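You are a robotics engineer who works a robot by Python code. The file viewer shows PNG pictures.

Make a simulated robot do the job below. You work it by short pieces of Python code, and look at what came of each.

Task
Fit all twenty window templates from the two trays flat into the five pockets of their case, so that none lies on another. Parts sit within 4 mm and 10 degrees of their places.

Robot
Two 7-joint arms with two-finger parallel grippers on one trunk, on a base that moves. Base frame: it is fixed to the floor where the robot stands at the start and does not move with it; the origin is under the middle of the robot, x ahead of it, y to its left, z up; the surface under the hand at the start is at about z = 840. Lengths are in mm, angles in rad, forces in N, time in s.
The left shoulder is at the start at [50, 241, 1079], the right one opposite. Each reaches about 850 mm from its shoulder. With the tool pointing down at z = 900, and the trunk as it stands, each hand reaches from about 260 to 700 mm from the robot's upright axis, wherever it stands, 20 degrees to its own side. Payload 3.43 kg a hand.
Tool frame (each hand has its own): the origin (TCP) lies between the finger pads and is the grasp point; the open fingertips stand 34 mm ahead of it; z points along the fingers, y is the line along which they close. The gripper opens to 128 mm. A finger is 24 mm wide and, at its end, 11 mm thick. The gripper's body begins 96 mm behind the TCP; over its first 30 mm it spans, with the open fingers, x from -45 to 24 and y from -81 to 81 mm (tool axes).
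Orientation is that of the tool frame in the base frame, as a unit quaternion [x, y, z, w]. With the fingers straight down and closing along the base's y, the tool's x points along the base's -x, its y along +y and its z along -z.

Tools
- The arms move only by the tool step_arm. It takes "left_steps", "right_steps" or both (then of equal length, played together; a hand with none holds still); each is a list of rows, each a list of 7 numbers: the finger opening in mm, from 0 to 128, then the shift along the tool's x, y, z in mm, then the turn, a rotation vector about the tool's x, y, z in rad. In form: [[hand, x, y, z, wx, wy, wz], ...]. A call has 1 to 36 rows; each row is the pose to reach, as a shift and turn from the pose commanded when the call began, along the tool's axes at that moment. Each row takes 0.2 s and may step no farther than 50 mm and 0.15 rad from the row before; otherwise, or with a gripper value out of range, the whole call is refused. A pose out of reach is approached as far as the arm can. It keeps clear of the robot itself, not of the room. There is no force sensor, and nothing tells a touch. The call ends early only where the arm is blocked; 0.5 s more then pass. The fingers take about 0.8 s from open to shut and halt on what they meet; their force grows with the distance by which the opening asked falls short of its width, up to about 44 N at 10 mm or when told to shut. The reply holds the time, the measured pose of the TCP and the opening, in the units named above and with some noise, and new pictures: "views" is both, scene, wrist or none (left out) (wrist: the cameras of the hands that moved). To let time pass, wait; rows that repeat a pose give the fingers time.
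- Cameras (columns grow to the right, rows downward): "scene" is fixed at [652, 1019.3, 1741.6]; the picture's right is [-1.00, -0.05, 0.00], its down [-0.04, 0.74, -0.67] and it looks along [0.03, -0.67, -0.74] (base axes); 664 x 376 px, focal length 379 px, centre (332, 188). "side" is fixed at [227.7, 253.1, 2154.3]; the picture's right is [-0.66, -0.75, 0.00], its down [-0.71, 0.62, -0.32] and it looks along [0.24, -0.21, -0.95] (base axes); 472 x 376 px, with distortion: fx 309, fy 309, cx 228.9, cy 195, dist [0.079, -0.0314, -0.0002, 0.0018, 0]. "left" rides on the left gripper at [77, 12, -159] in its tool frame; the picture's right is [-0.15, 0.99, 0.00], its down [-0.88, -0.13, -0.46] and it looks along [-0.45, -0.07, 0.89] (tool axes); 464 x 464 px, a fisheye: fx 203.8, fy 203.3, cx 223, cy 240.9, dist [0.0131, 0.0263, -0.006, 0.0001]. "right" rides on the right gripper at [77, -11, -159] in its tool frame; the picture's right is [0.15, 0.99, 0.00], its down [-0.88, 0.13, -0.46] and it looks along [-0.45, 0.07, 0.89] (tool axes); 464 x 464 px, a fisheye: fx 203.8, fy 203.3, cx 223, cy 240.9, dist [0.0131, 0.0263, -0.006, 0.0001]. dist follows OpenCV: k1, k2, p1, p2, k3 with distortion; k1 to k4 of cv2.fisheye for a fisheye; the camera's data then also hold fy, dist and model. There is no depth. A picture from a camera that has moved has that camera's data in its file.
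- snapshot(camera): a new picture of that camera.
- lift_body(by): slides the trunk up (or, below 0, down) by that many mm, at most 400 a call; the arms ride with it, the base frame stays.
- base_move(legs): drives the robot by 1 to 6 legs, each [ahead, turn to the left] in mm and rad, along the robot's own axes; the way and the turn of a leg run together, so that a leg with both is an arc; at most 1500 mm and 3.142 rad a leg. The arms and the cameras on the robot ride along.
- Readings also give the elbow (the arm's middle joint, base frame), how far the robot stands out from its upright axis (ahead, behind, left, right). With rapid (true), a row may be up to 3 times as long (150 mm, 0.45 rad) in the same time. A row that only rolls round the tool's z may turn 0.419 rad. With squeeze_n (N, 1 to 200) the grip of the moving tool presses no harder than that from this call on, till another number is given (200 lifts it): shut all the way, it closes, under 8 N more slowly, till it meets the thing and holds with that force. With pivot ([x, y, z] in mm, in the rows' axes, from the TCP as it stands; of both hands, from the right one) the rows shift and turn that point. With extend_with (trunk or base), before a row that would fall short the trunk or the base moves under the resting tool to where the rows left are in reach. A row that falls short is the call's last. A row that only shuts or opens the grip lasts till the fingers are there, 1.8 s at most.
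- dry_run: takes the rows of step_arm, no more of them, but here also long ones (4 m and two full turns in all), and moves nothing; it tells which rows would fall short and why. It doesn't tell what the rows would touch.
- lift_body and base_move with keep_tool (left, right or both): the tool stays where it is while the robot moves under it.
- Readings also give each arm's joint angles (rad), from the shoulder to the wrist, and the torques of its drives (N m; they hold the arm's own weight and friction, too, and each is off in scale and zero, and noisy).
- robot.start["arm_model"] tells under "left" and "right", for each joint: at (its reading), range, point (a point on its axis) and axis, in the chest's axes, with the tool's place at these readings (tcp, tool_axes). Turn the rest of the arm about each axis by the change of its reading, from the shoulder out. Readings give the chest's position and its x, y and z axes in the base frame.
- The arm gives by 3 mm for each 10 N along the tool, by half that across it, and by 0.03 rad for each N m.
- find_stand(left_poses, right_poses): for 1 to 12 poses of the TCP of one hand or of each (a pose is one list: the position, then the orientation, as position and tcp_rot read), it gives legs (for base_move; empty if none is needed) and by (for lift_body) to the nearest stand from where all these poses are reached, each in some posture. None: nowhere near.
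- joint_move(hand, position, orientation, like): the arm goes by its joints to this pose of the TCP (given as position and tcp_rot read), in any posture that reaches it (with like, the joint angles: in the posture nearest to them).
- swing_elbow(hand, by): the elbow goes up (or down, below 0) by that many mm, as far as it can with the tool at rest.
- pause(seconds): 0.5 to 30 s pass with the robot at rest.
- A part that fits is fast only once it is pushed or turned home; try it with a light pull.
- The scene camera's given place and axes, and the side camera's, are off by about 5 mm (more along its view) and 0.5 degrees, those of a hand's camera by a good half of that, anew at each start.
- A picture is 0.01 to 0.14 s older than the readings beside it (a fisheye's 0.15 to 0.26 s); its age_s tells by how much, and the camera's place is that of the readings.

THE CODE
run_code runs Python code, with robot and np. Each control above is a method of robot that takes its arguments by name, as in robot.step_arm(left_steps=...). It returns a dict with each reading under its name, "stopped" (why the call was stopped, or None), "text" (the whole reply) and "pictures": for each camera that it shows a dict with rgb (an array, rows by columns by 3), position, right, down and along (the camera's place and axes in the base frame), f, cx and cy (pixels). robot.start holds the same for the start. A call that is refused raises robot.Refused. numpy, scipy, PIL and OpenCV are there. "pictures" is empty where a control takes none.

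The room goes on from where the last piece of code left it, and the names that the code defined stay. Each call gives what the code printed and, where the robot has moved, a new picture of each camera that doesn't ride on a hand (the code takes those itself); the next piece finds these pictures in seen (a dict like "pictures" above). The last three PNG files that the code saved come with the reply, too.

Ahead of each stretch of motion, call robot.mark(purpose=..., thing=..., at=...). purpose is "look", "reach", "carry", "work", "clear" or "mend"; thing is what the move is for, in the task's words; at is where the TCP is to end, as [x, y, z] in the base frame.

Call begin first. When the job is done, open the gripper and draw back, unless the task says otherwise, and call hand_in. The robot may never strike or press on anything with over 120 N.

Request:
begin()

```text
The code runs in /workdir/runs/start0.
t: 0.0
left_position: [347.2, 133.6, 1167.7]
left_tcp_rot: [0.0, 1.0, 0.0, 0.0]
left_width: 127.9
left_joint angles: [2.297, 0.538, -1.429, 1.599, 2.271, -2.011, 1.269]
left_joint torques: [10.86, -1.63, 4.21, -3.36, 0.01, -0.18, 0.02]
left_elbow: [252.6, 384.3, 1264.3]
right_position: [418.9, -134.8, 1134.5]
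right_tcp_rot: [0.0, 1.0, 0.0, -0.001]
right_width: 128.3
right_joint angles: [2.142, 0.483, -1.424, 1.452, -1.073, 2.011, -2.021]
right_joint torques: [9.22, -0.29, 6.95, -2.45, 0.08, -0.01, 0.01]
right_elbow: [287.6, -367.1, 1233.1]
trunk travel left (down, up): [-250.0, 151.0]
robot x, y, heading: [-2.1, -1.7, 0.001]
stands out: [465.0, 280.0, 448.0, 434.0]
chest position: [0.1, 1.1, 1077.8]
chest axes: [[1.0, 0.0, 0.0], [0.0, 1.0, 0.0], [0.0, 0.0, 1.0]]
at 0 s; pictures: scene, side
```

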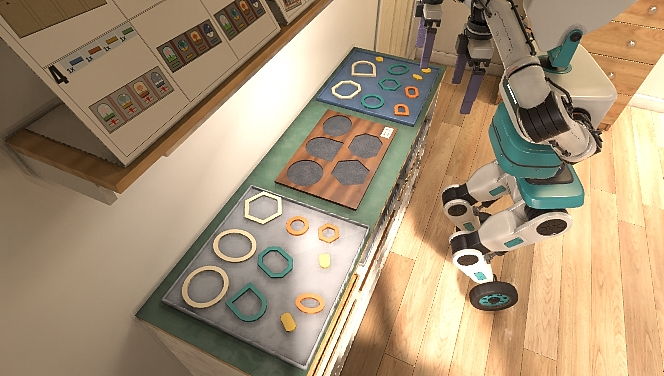

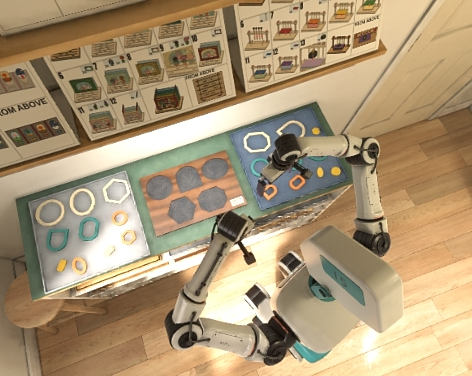

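```python
import numpy as np, cv2, json
from PIL import Image
print(robot.start.keys())
print(robot.start['text'] if 'text' in robot.start else '')
for k,v in robot.start['pictures'].items():
    print(k,{a:b for a,b in v.items() if a!='rgb'})
print(robot.start['arm_model'])
P={}
for c in ['scene','side','left','right']:
    r=robot.snapshot(camera=c)
    P[c]=r['pictures'][c]
    print(c,{a:b for a,b in P[c].items() if a!='rgb'}, P[c]['rgb'].shape)
def up(img,s):
    return cv2.resize(img,None,fx=s,fy=s,interpolation=cv2.INTER_CUBIC)
Image.fromarray(up(P['scene']['rgb'][30:376,140:470],4)).save('a.png')
Image.fromarray(up(P['left']['rgb'],2)).save('b.png')
Image.fromarray(up(P['right']['rgb'],2)).save('c.png')
```

```text
dict_keys(['stopped', 'text', 't', 'left_position', 'left_tcp_rot', 'left_width', 'left_joint angles', 'left_joint torques', 'left_elbow', 'right_position', 'right_tcp_rot', 'right_width', 'right_joint angles', 'right_joint torques', 'right_elbow', 'trunk travel left (down, up)', 'robot x, y, heading', 'stands out', 'chest position', 'chest axes', 'pictures', 'arm_model'])
t: 0.0
left_position: [347.2, 133.6, 1167.7]
left_tcp_rot: [0.0, 1.0, 0.0, 0.0]
left_width: 127.9
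left_joint angles: [2.297, 0.538, -1.429, 1.599, 2.271, -2.011, 1.269]
left_joint torques: [10.86, -1.63, 4.21, -3.36, 0.01, -0.18, 0.02]
left_elbow: [252.6, 384.3, 1264.3]
right_position: [418.9, -134.8, 1134.5]
right_tcp_rot: [0.0, 1.0, 0.0, -0.001]
right_width: 128.3
right_joint angles: [2.142, 0.483, -1.424, 1.452, -1.073, 2.011, -2.021]
right_joint torques: [9.22, -0.29, 6.95, -2.45, 0.08, -0.01, 0.01]
right_elbow: [287.6, -367.1, 1233.1]
trunk travel left (down, up): [-250.0, 151.0]
robot x, y, heading: [-2.1, -1.7, 0.001]
stands out: [465.0, 280.0, 448.0, 434.0]
chest position: [0.1, 1.1, 1077.8]
chest axes: [[1.0, 0.0, 0.0], [0.0, 1.0, 0.0], [0.0, 0.0, 1.0]]
scene {'position': array([ 652. , 1019.3, 1741.6]), 'right': array([-0.9987, -0.0516,  0.    ]), 'down': array([-0.0384,  0.7434, -0.6677]), 'along': array([ 0.0345, -0.6668, -0.7444]), 'f': 378.8, 'cx': 332.0, 'cy': 188.0, 'age_s': 0.028}
right {'position': array([ 342.6, -145.6, 1293. ]), 'right': array([-1.462e-01,  9.893e-01, -9.000e-04]), 'down': array([0.8802, 0.1304, 0.4563]), 'along': array([ 0.4515,  0.0658, -0.8898]), 'f': 203.8, 'cx': 223.0, 'cy': 240.9, 'fy': 203.3, 'dist': array([ 0.0131,  0.0263, -0.006 ,  0.0001]), 'model': 'fisheye', 'age_s': 0.177}
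left {'position': array([ 271. ,  144.9, 1326.6]), 'right': array([ 1.472e-01,  9.891e-01, -7.000e-04]), 'down': array([ 0.8806, -0.1307,  0.4554]), 'along': array([ 0.4504, -0.0677, -0.8903]), 'f': 203.8, 'cx': 223.0, 'cy': 240.9, 'fy': 203.3, 'dist': array([ 0.0131,  0.0263, -0.006 ,  0.0001]), 'model': 'fisheye', 'age_s': 0.241}
side {'position': array([ 227.7,  253.1, 2154.3]), 'right': array([-0.6585, -0.7526,  0.    ]), 'down': array([-0.7139,  0.6246, -0.3165]), 'along': array([ 0.2382, -0.2084, -0.9486]), 'f': 309.0, 'cx': 228.9, 'cy': 195.0, 'fy': 309.0, 'dist': array([ 0.079 , -0.0314, -0.0002,  0.0018,  0.    ]), 'model': 'radial', 'age_s': 0.027}
{'left': {'at': [2.29773, 0.53826, -1.43012, 1.5989, 2.27102, -2.0101, 1.26955], 'range': [[-1.15192, 2.96706], [-0.40143, 2.56563], [-2.56563, 2.56563], [0.03491, 2.51327], [-2.86234, 2.86234], [-2.00713, 2.00713], [-3.00197, 3.00197]], 'point': [[50.0, 176.8, 0.0], [50.0, 241.2, 0.0], [109.7, 288.8, 53.1], [254.6, 383.1, 185.7], [293.3, 309.9, 238.2], [348.0, 133.5, 325.1], [348.0, 133.5, 270.1]], 'axis': [[0.0, -1.0, 0.0], [-0.6645, 0.0, 0.7473], [-0.6416, -0.5126, -0.5706], [0.7116, -0.1203, -0.6922], [-0.268, 0.8643, -0.4257], [-0.9552, -0.296, 0.0004], [0.0002, 0.0006, 1.0]], 'slides': [False, False, False, False, False, False, False], 'tcp': [348.0, 133.4, 89.1], 'tool_axes': [[-1.0, 0.0007, 0.0002], [0.0007, 1.0, -0.0006], [-0.0002, -0.0006, -1.0]]}, 'right': {'at': [2.14204, 0.48346, -1.42454, 1.45264, -1.0739, 2.00992, -2.02109], 'range': [[-1.15192, 2.96706], [-0.40143, 2.56563], [-2.56563, 2.56563], [0.03491, 2.51327], [-2.86234, 2.86234], [-2.00713, 2.00713], [-3.00197, 3.00197]], 'point': [[50.0, -176.7, 0.0], [50.0, -241.1, 0.0], [119.3, -284.4, 44.5], [287.1, -367.7, 155.8], [338.9, -300.8, 205.3], [419.3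, -134.5, 292.0], [419.3, -134.6, 237.0]], 'axis': [[0.0, -1.0, 0.0], [0.5407, 0.0, -0.8412], [0.7448, -0.4649, 0.4787], [-0.5919, -0.129, 0.7956], [0.3938, 0.815, 0.4251], [-0.9004, 0.4351, -0.0002], [0.0001, -0.0001, -1.0]], 'slides': [False, False, False, False, False, False, False], 'tcp': [419.3, -134.6, 56.0], 'tool_axes': [[-1.0, -0.0002, -0.0001], [-0.0002, 1.0, -0.0001], [0.0001, -0.0001, -1.0]]}}
scene {'position': array([ 652. , 1019.3, 1741.6]), 'right': array([-0.9987, -0.0516,  0.    ]), 'down': array([-0.0384,  0.7434, -0.6677]), 'along': array([ 0.0345, -0.6668, -0.7444]), 'f': 378.8, 'cx': 332.0, 'cy': 188.0, 'age_s': 0.028} (376, 664, 3)
side {'position': array([ 227.7,  253.1, 2154.3]), 'right': array([-0.6585, -0.7526,  0.    ]), 'down': array([-0.7139,  0.6246, -0.3165]), 'along': array([ 0.2382, -0.2084, -0.9486]), 'f': 309.0, 'cx': 228.9, 'cy': 195.0, 'fy': 309.0, 'dist': array([ 0.079 , -0.0314, -0.0002,  0.0018,  0.    ]), 'model': 'radial', 'age_s': 0.027} (376, 472, 3)
left {'position': array([ 271. ,  144.9, 1326.6]), 'right': array([ 1.472e-01,  9.891e-01, -7.000e-04]), 'down': array([ 0.8806, -0.1307,  0.4554]), 'along': array([ 0.4504, -0.0677, -0.8903]), 'f': 203.8, 'cx': 223.0, 'cy': 240.9, 'fy': 203.3, 'dist': array([ 0.0131,  0.0263, -0.006 ,  0.0001]), 'model': 'fisheye', 'age_s': 0.241} (464, 464, 3)
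right {'position': array([ 342.6, -145.6, 1293. ]), 'right': array([-1.462e-01,  9.893e-01, -9.000e-04]), 'down': array([0.8802, 0.1304, 0.4563]), 'along': array([ 0.4515,  0.0658, -0.8898]), 'f': 203.8, 'cx': 223.0, 'cy': 240.9, 'fy': 203.3, 'dist': array([ 0.0131,  0.0263, -0.006 ,  0.0001]), 'model': 'fisheye', 'age_s': 0.177} (464, 464, 3)
at 0 s; pictures: a.png, b.png, c.png
```

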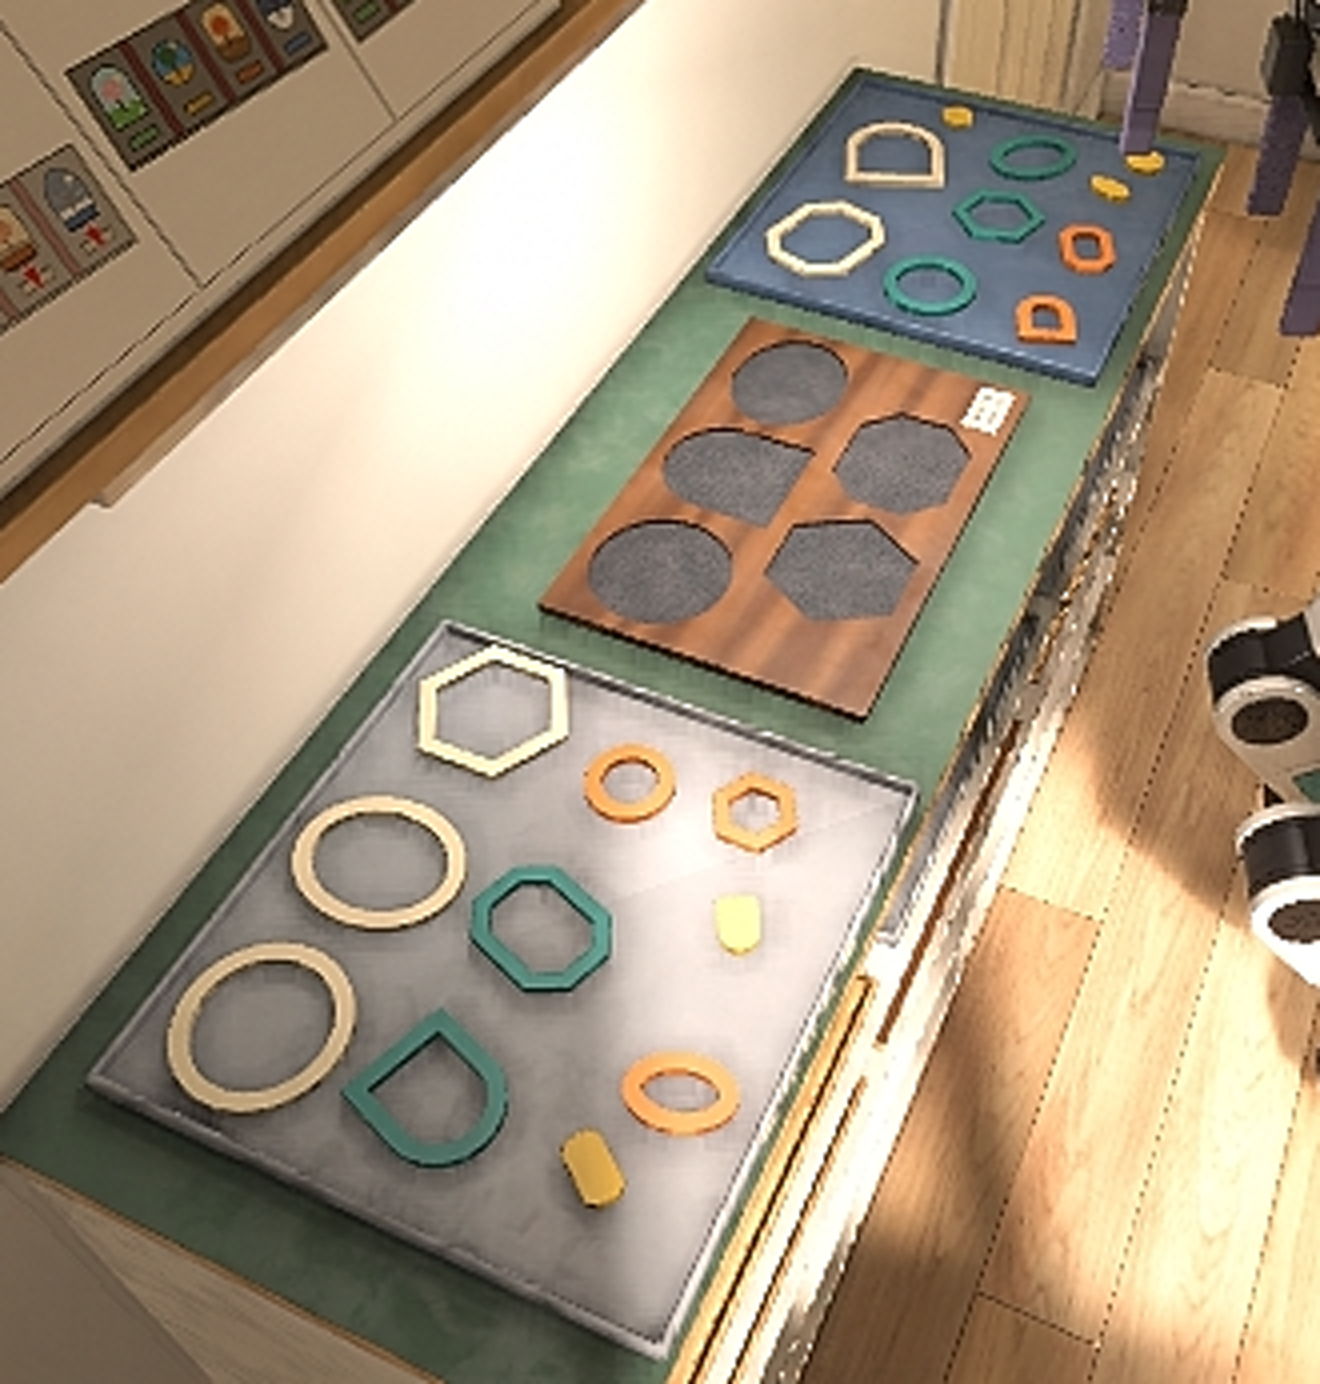

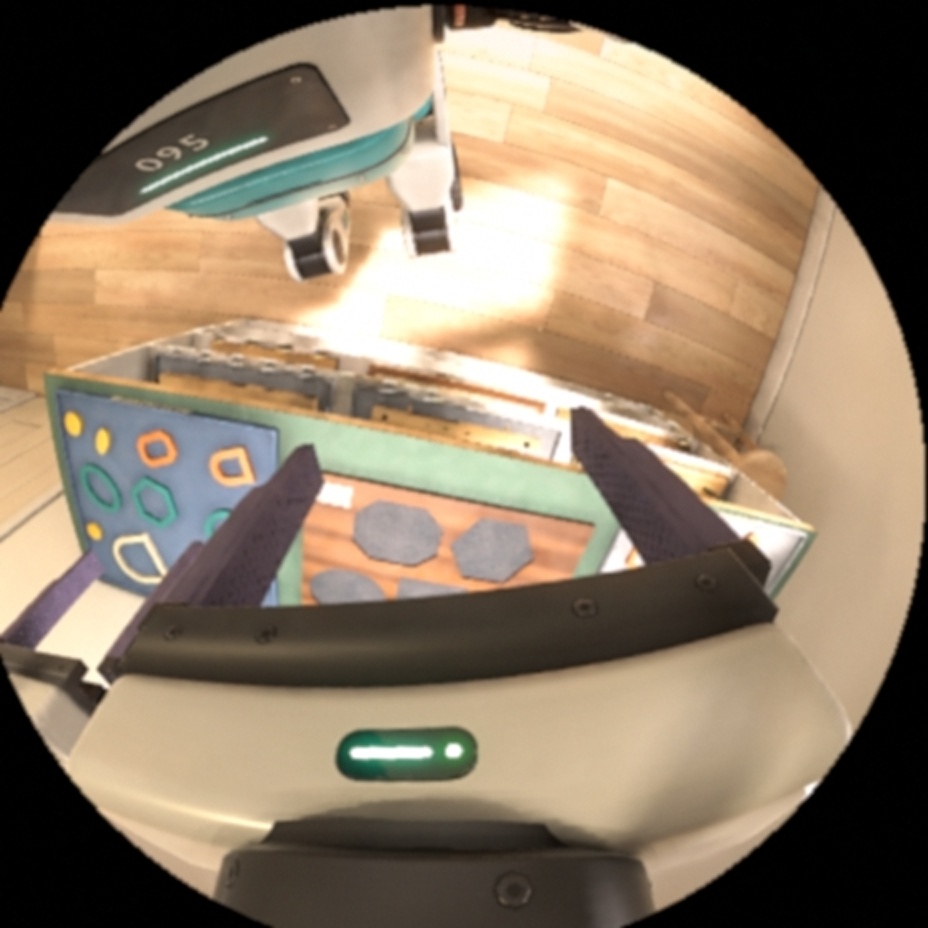

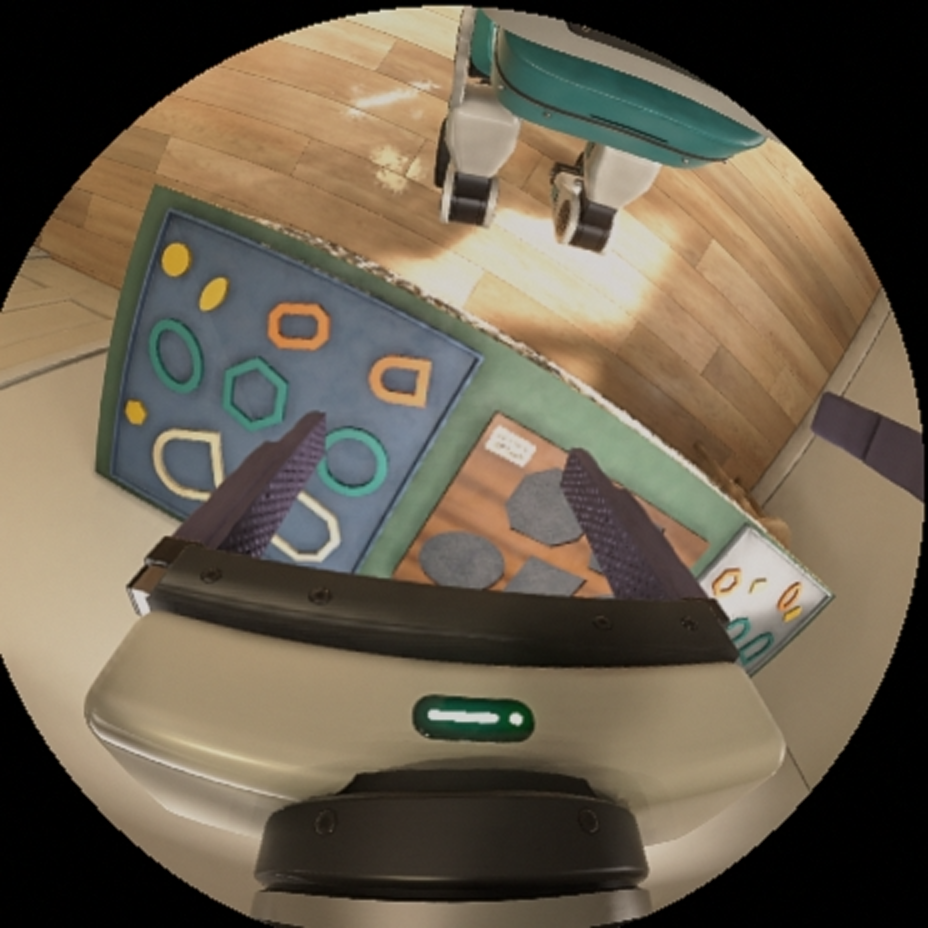

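```python
from scipy.spatial.transform import Rotation as Rot
from scipy import optimize, ndimage
def camR(c):
    R=np.stack([c['right'],c['down'],c['along']]).astype(float)
    U,S,Vt=np.linalg.svd(R); return U@Vt
def proj(c,X):
    X=np.asarray(X,float); sh=X.shape[:-1]; X=X.reshape(-1,3)
    R=c['R'] if 'R' in c else camR(c)
    Y=(X-c['position'])@R.T
    m=c.get('model')
    fx=c['f']; fy=c.get('fy',fx)
    if m=='fisheye':
        r=np.hypot(Y[:,0],Y[:,1]); th=np.arctan2(r,Y[:,2]); k=c['dist']
        td=th*(1+k[0]*th**2+k[1]*th**4+k[2]*th**6+k[3]*th**8)
        s=td/np.maximum(r,1e-9); x=Y[:,0]*s; y=Y[:,1]*s
    else:
        x=Y[:,0]/Y[:,2]; y=Y[:,1]/Y[:,2]
        if m=='radial':
            k1,k2,p1,p2,k3=c['dist']; r2=x*x+y*y; g=1+k1*r2+k2*r2**2+k3*r2**3
            x,y=x*g+2*p1*x*y+p2*(r2+2*x*x), y*g+p1*(r2+2*y*y)+2*p2*x*y
    return np.stack([fx*x+c['cx'],fy*y+c['cy']],-1).reshape(sh+(2,))
def ray(c,uv):
    uv=np.asarray(uv,float).reshape(-1,2)
    fx=c['f']; fy=c.get('fy',fx); m=c.get('model')
    x=(uv[:,0]-c['cx'])/fx; y=(uv[:,1]-c['cy'])/fy
    if m=='fisheye':
        td=np.hypot(x,y); th=td.copy(); k=c['dist']
        for i in range(20):
            f=th*(1+k[0]*th**2+k[1]*th**4+k[2]*th**6+k[3]*th**8)-td
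            df=1+3*k[0]*th**2+5*k[1]*th**4+7*k[2]*th**6+9*k[3]*th**8
            th-=f/df
        s=np.sin(th)/np.maximum(td,1e-9); d=np.stack([x*s,y*s,np.cos(th)],-1)
    else:
        if m=='radial':
            k1,k2,p1,p2,k3=c['dist']; x0,y0=x.copy(),y.copy()
            for i in range(30):
                r2=x*x+y*y; g=1+k1*r2+k2*r2**2+k3*r2**3
                x,y=(x0-2*p1*x*y-p2*(r2+2*x*x))/g,(y0-p1*(r2+2*y*y)-2*p2*x*y)/g
        d=np.stack([x,y,np.ones_like(x)],-1); d/=np.linalg.norm(d,axis=1)[:,None]
    R=c['R'] if 'R' in c else camR(c)
    return d@R
def onz(c,uv,z):
    d=ray(c,uv); t=(z-c['position'][2])/d[:,2]
    return c['position']+d*t[:,None]
def topview(c,x0,x1,y0,y1,z,s,img=None,grid=None):
    # picture: up=+x, left=+y
    xs=x1-(np.arange(int((x1-x0)*s))+.5)/s; ys=y1-(np.arange(int((y1-y0)*s))+.5)/s
    X,Y=np.meshgrid(xs,ys,indexing='ij')
    uv=proj(c,np.stack([X,Y,np.full_like(X,z)],-1)).astype(np.float32)
    im=c['rgb'] if img is None else img
    o=cv2.remap(im,uv[...,0],uv[...,1],cv2.INTER_CUBIC)
    o=np.clip(o,0,255).astype(np.uint8)
    if grid:
        for x in range(int(np.ceil(x0/grid))*grid,int(x1),grid):
            r=int((x1-x)*s); cv2.line(o,(0,r),(8,r),(255,0,0),1); cv2.putText(o,str(x),(10,r+4),0,0.4,(255,0,0),1)
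        for y in range(int(np.ceil(y0/grid))*grid,int(y1),grid):
            q=int((y1-y)*s); cv2.line(o,(q,0),(q,8),(255,0,0),1); cv2.putText(o,str(y),(q-12,20),0,0.4,(255,0,0),1)
    return o
def snap(cam,n=1):
    ps=[robot.snapshot(camera=cam)['pictures'][cam] for i in range(n)]
    c=dict(ps[-1]); c['rgb']=np.mean([p['rgb'].astype(np.float32) for p in ps],0).astype(np.float32)
    for k in ['position','right','down','along']:
        c[k]=np.mean([p[k] for p in ps],0)
    return c
def save(name,img): Image.fromarray(np.clip(img,0,255).astype(np.uint8)).save(name)
S0={c:snap(c,6) for c in ['scene','side','left','right']}
save('a.png',topview(S0['scene'],250,950,-650,850,845,1.1,grid=100))
save('b.png',topview(S0['side'],250,950,-650,850,845,1.1,grid=100))
save('c.png',topview(S0['right'],250,950,-650,850,845,1.1,grid=100))
```

```text
at 0 s; pictures: a.png, b.png, c.png
```

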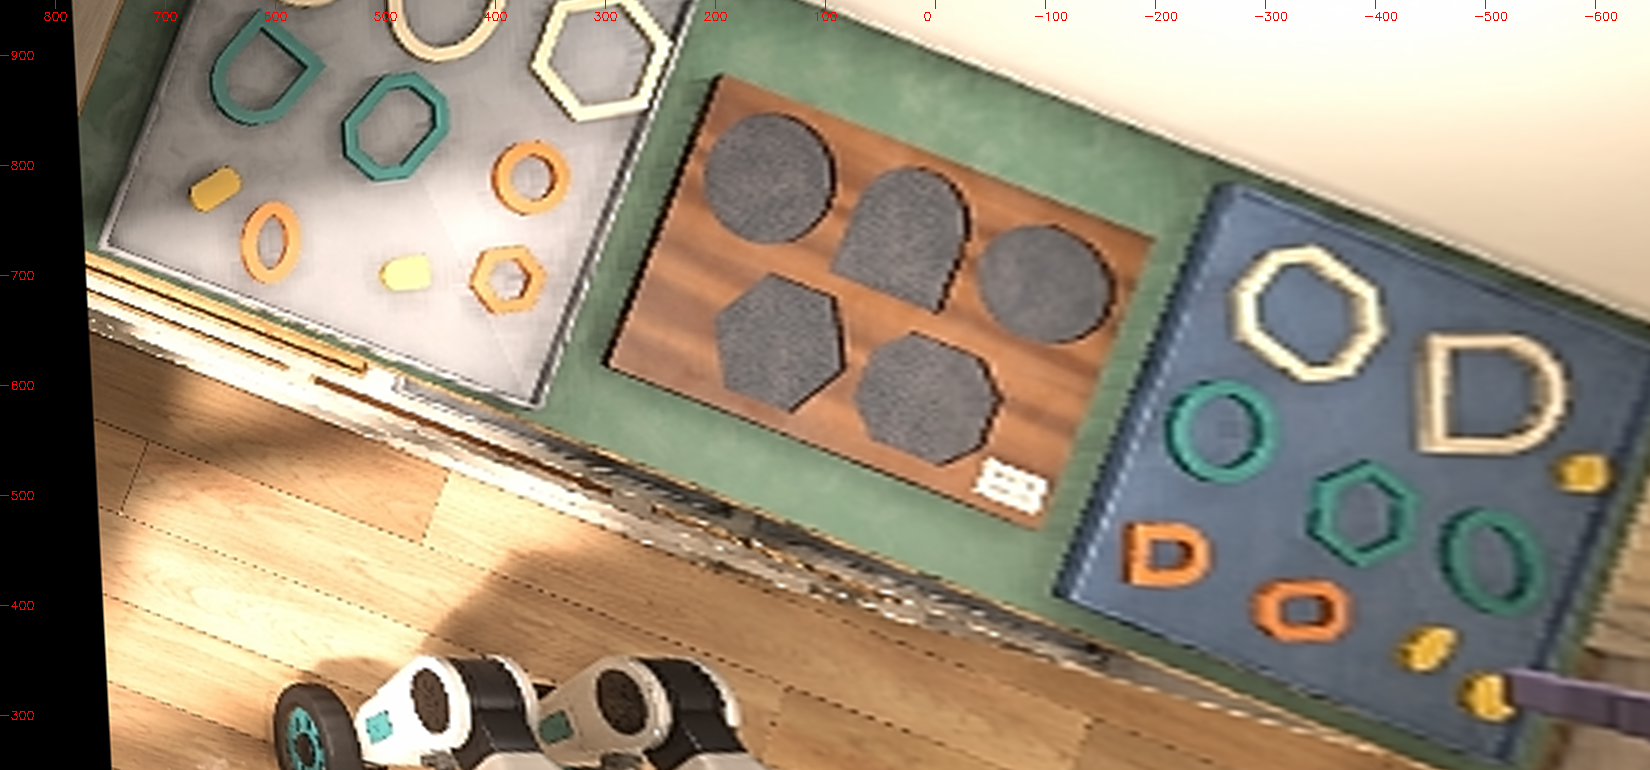

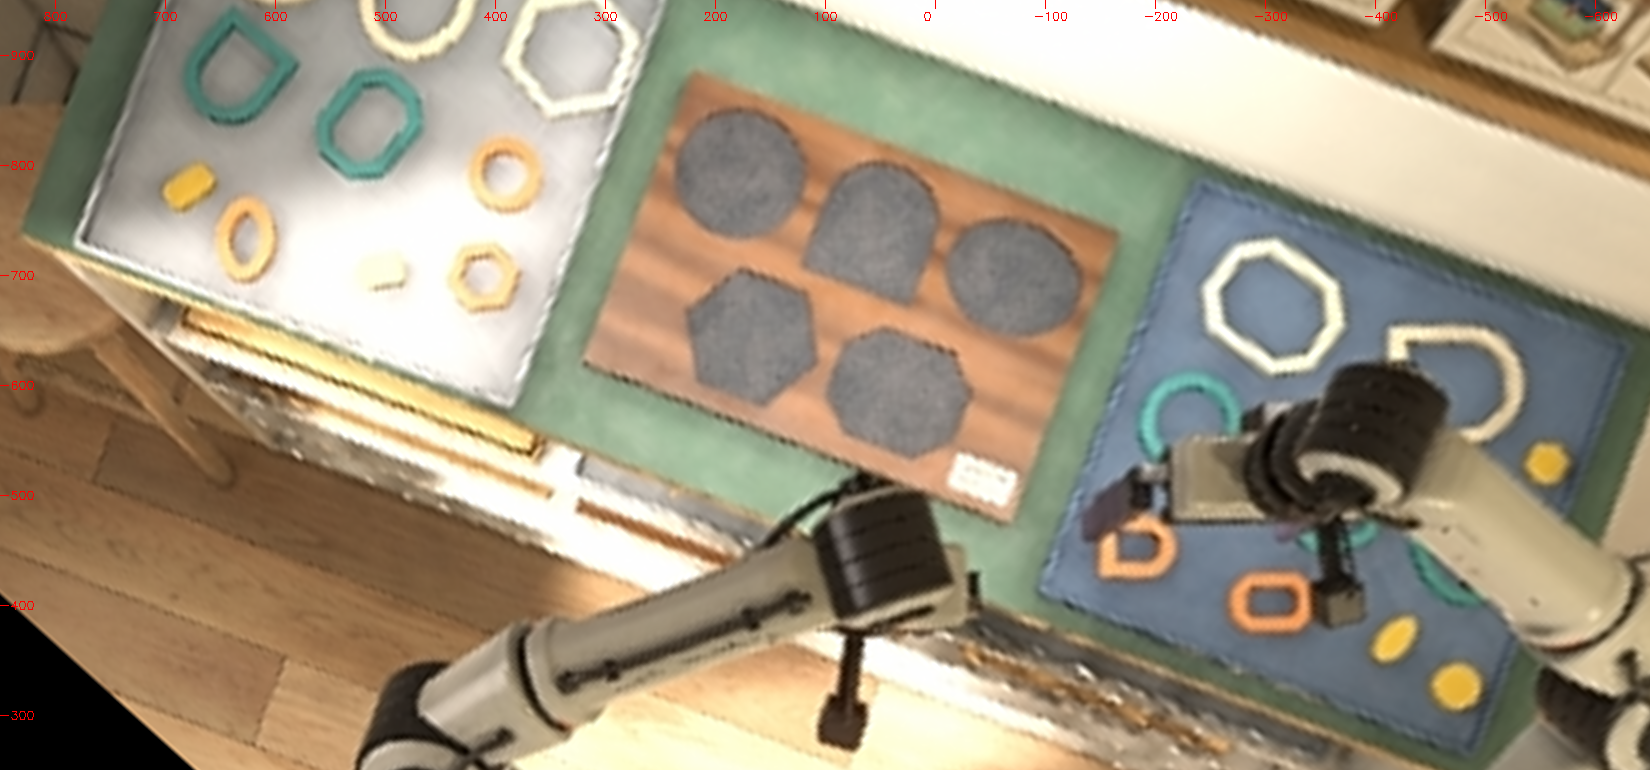

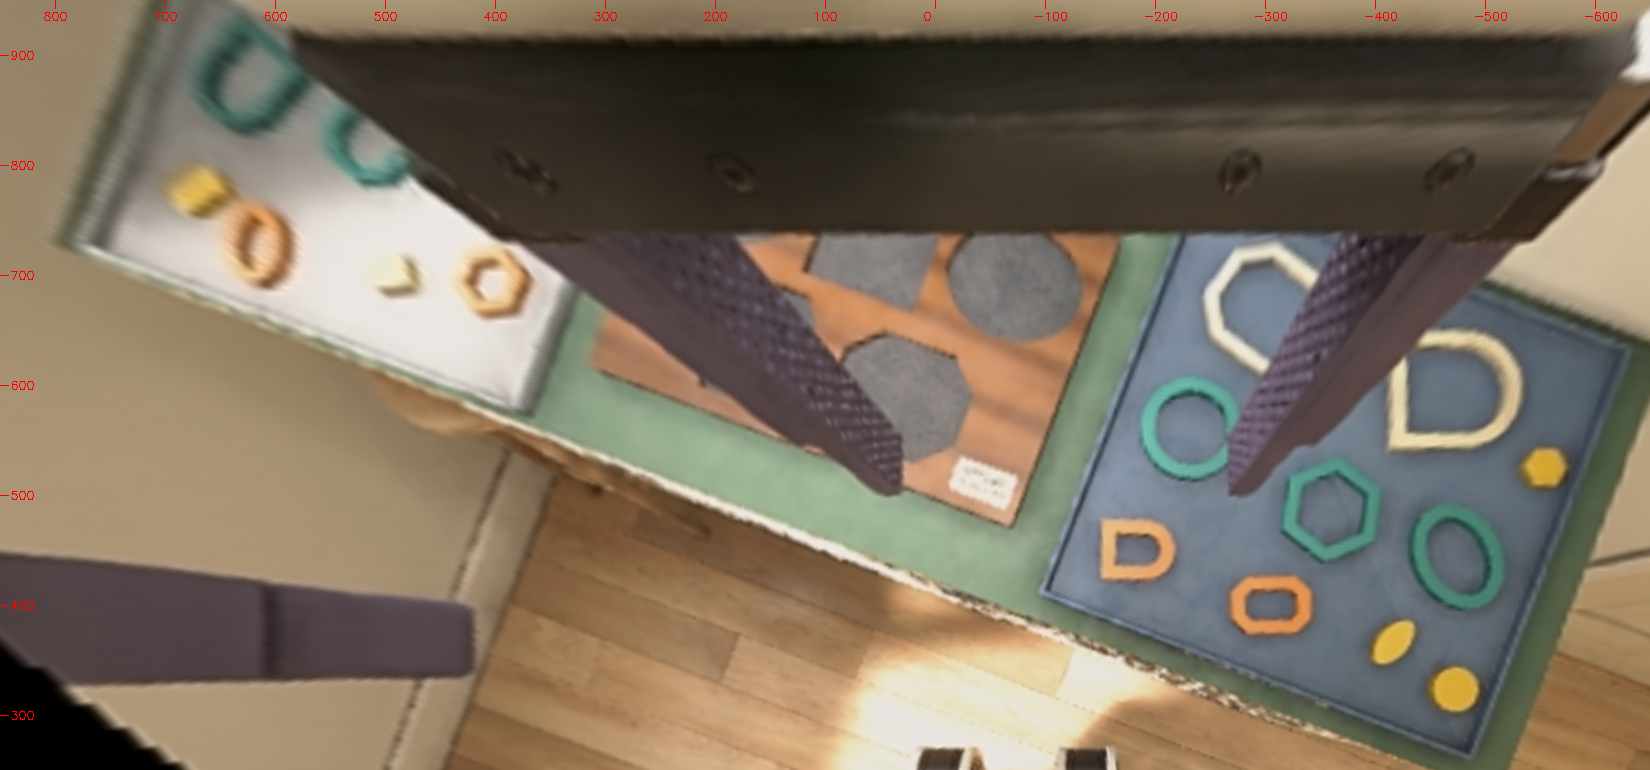

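```python
def crop(c,u0,u1,v0,v1,s,grid=10):
    im=np.clip(c['rgb'][v0:v1,u0:u1],0,255).astype(np.uint8)
    o=up(im,s).copy()
    if grid:
        for u in range(int(np.ceil(u0/grid))*grid,u1,grid):
            q=int((u-u0+.5)*s); cv2.line(o,(q,0),(q,6),(255,0,0),1); cv2.putText(o,str(u),(q-12,18),0,0.35,(255,0,0),1)
        for v in range(int(np.ceil(v0/grid))*grid,v1,grid):
            r=int((v-v0+.5)*s); cv2.line(o,(0,r),(6,r),(255,0,0),1); cv2.putText(o,str(v),(8,r+4),0,0.35,(255,0,0),1)
    return o
save('a.png',crop(S0['scene'],265,410,95,220,9))
save('b.png',crop(S0['scene'],155,375,175,376,6))
save('c.png',crop(S0['side'],0,472,0,376,3,20))
```

```text
at 0 s; pictures: a.png, b.png, c.png
```

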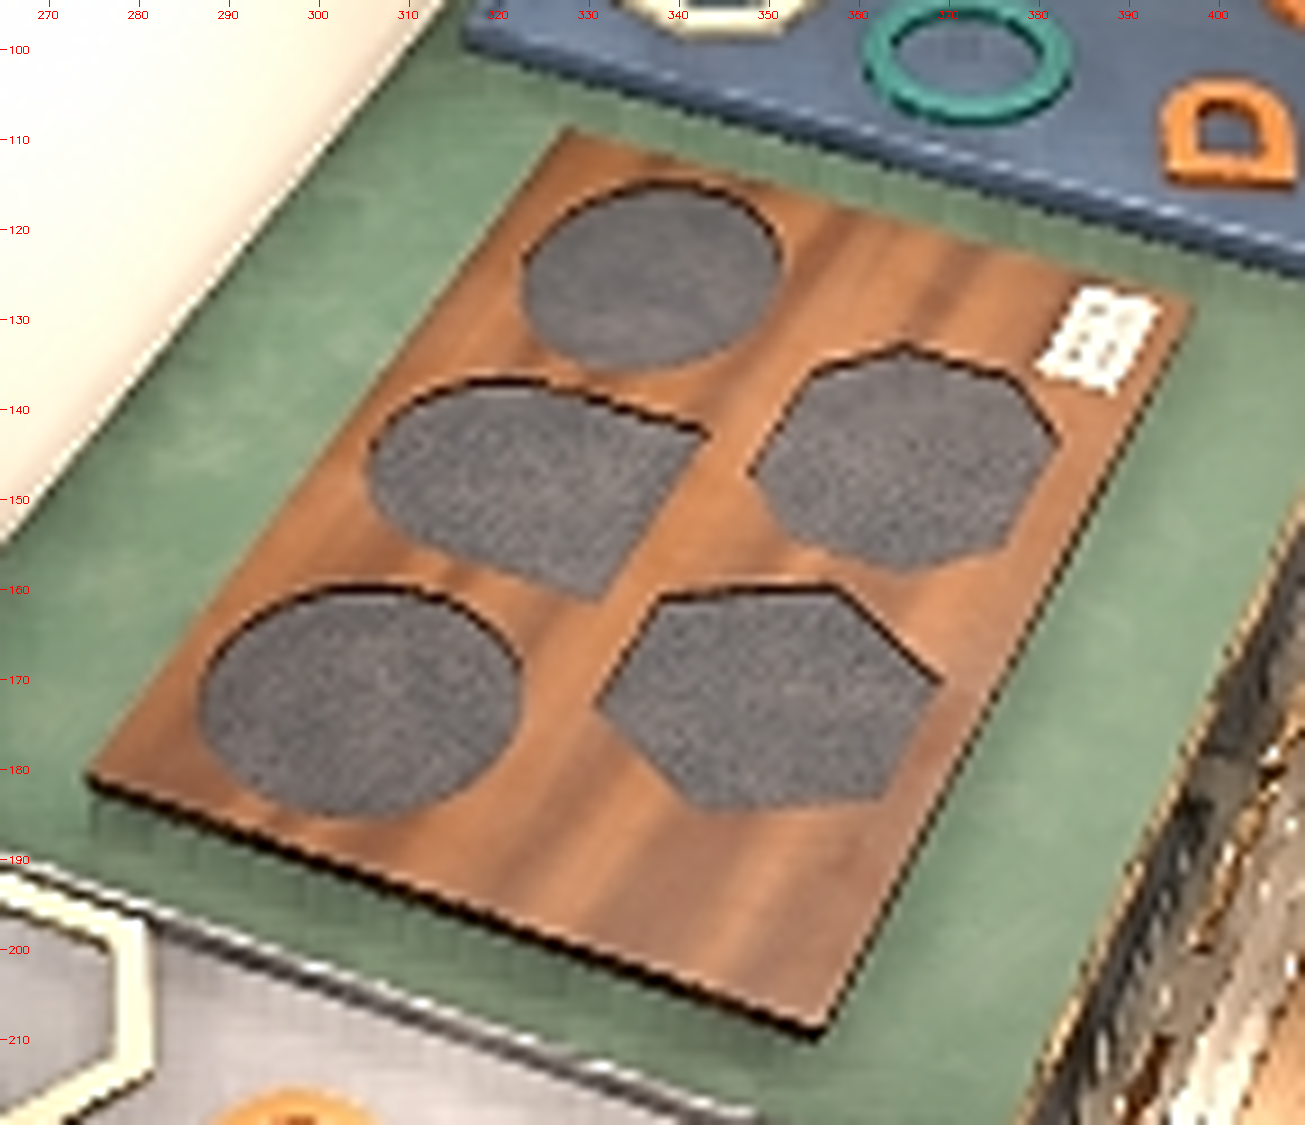

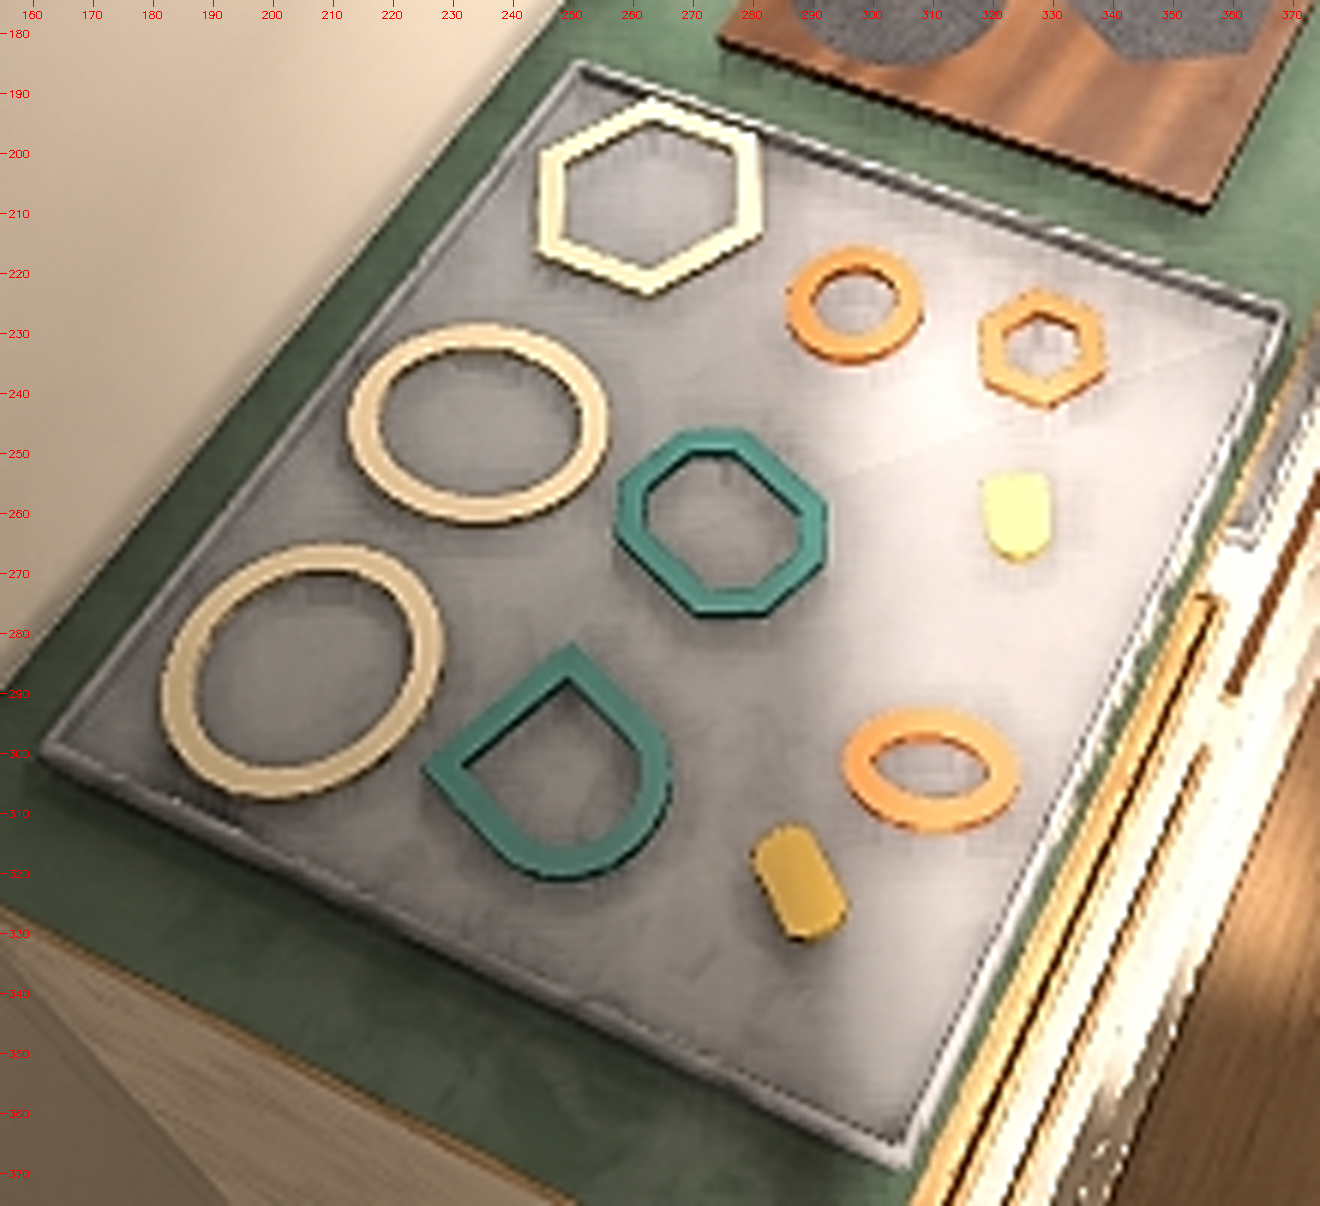

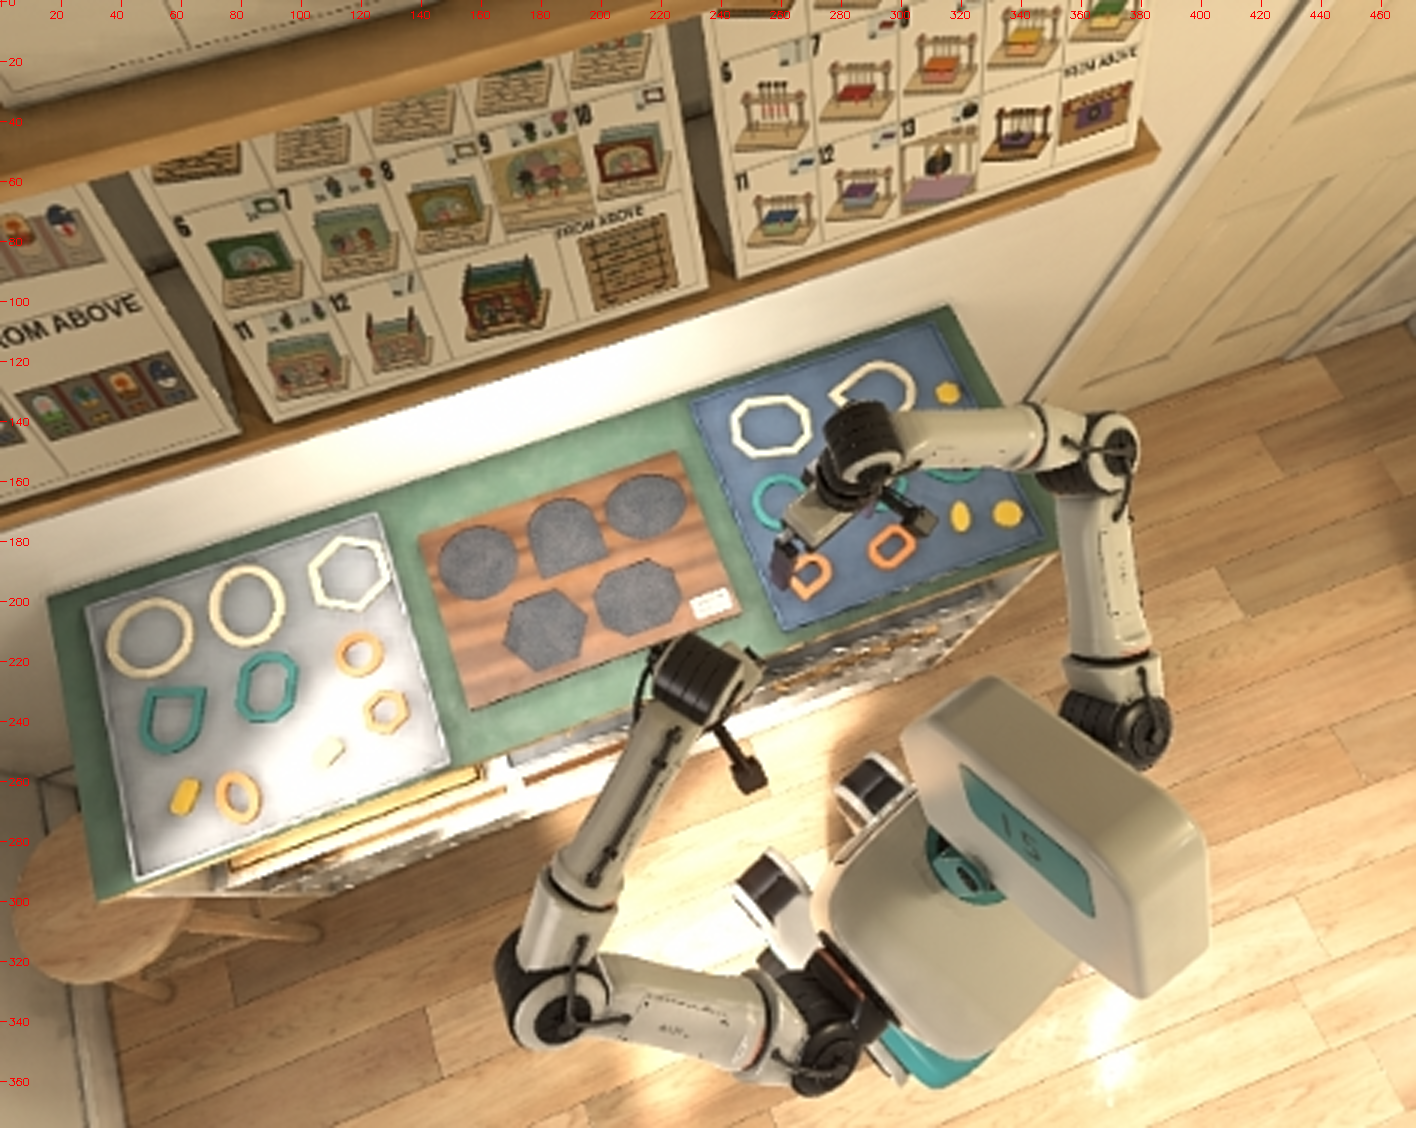

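```python
src='''
import numpy as np, cv2
from scipy.spatial.transform import Rotation as Rot
from scipy import optimize, ndimage
# shapes as half planes; local x = long axis (arch: towards the round end)
def planes(fam,p):
    if fam=='cir':
        a=np.arange(120)*2*np.pi/120; h=np.full(120,p[0])
    elif fam=='ell':
        a=np.arange(120)*2*np.pi/120; h=np.hypot(p[0]*np.cos(a),p[1]*np.sin(a))
    elif fam=='hex':
        a=np.arange(6)*np.pi/3+np.pi/6; h=np.full(6,p[0])
    elif fam=='oct':
        a=np.arange(8)*np.pi/4; h=np.array([p[0],p[2],p[1],p[2]]*2)
    elif fam=='arc':
        a=np.r_[np.linspace(-np.pi/2,np.pi/2,61),np.pi]
        h=np.r_[p[1]+(p[0]-p[1])*np.cos(a[:-1]),p[0]]
    return np.stack([np.cos(a),np.sin(a)],1),h
def sdf(fam,p,q):
    n,h=planes(fam,p); return (q@n.T-h).max(1)
def contour(fam,p,d,N):
    n,h=planes(fam,p); t=(np.arange(N)+.37)*2*np.pi/N; u=np.stack([np.cos(t),np.sin(t)],1)
    dn=u@n.T; r=np.where(dn>1e-6,(h-d)/np.maximum(dn,1e-6),1e9); i=r.argmin(1)
    q=u*r.min(1)[:,None]; nn=n[i]
    # distance to a sharp corner
    s=q@n.T-(h-d); s=np.where((nn@n.T)<0.9,s,-99); corner=-s.max(1)
    return q,nn,corner
def R2(a): return np.array([[np.cos(a),-np.sin(a)],[np.sin(a),np.cos(a)]])
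'''
exec(src)
SH={'cir':[59.],'ell':[64.,53.],'hex':[56.],'oct':[64.,53.,60.],'arc':[59.,53.]}
OFF={0:(0,None),1:(2,13),2:(15,26),3:(28,39),4:(40,None)}
D=np.radians
OB={ # name: x,y,angle
'cir0':[792.7,176.4,0],'arc0':[739,57,D(-20)],'ell0':[698,-72,D(70)],'hex0':[643.6,166,D(10)],'oct0':[593.6,32.7,D(70)],
'oct1':[672,-307,D(50)],'arc1':[597,-473,D(-90)],'cir2':[564,-232,0],'hex2':[486,-360,D(-5)],'ell2':[445,-475,D(30)],
'arc3':[452,-185,D(-90)],'oct3':[402,-305,D(90)],'ell4':[368,-417,D(-40)],'cir4':[325,-474,0],'hex4':[527,-555,D(30)],
'hex1':[900,332,D(40)],'ell1':[955,471,D(-10)],'cir1':[1005,600,0],'arc2':[888,634,D(135)],'oct2':[838,515,D(-45)],
'cir3':[792,390,0],'hex3':[698,410,D(30)],'ell3':[733,627,D(0)],'arc4':[702,504,D(95)],'oct4':[780,678,D(-55)]}
def overlay(c,x0,x1,y0,y1,z,s,OBs=None,grid=100):
    o=topview(c,x0,x1,y0,y1,z,s,grid=grid).copy()
    for k,v in (OBs or OB).items():
        for d in OFF[int(k[3])]:
            if d is None: continue
            q,_,_=contour(k[:3],SH[k[:3]],d,200); w=q@R2(v[2]).T+v[:2]
            pts=np.stack([(y1-w[:,1])*s-.5,(x1-w[:,0])*s-.5],1)
            cv2.polylines(o,[np.round(pts*16).astype(np.int32)],True,(255,0,255),1,cv2.LINE_AA,4)
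    return o
save('a.png',overlay(S0['side'],560,1120,-150,800,845,1.7))
save('b.png',overlay(S0['right'],250,800,-650,100,845,2))
save('c.png',topview(S0['scene'],560,1120,-150,800,845,1.7,grid=100))
```

```text
at 0 s; pictures: a.png, b.png, c.png
```

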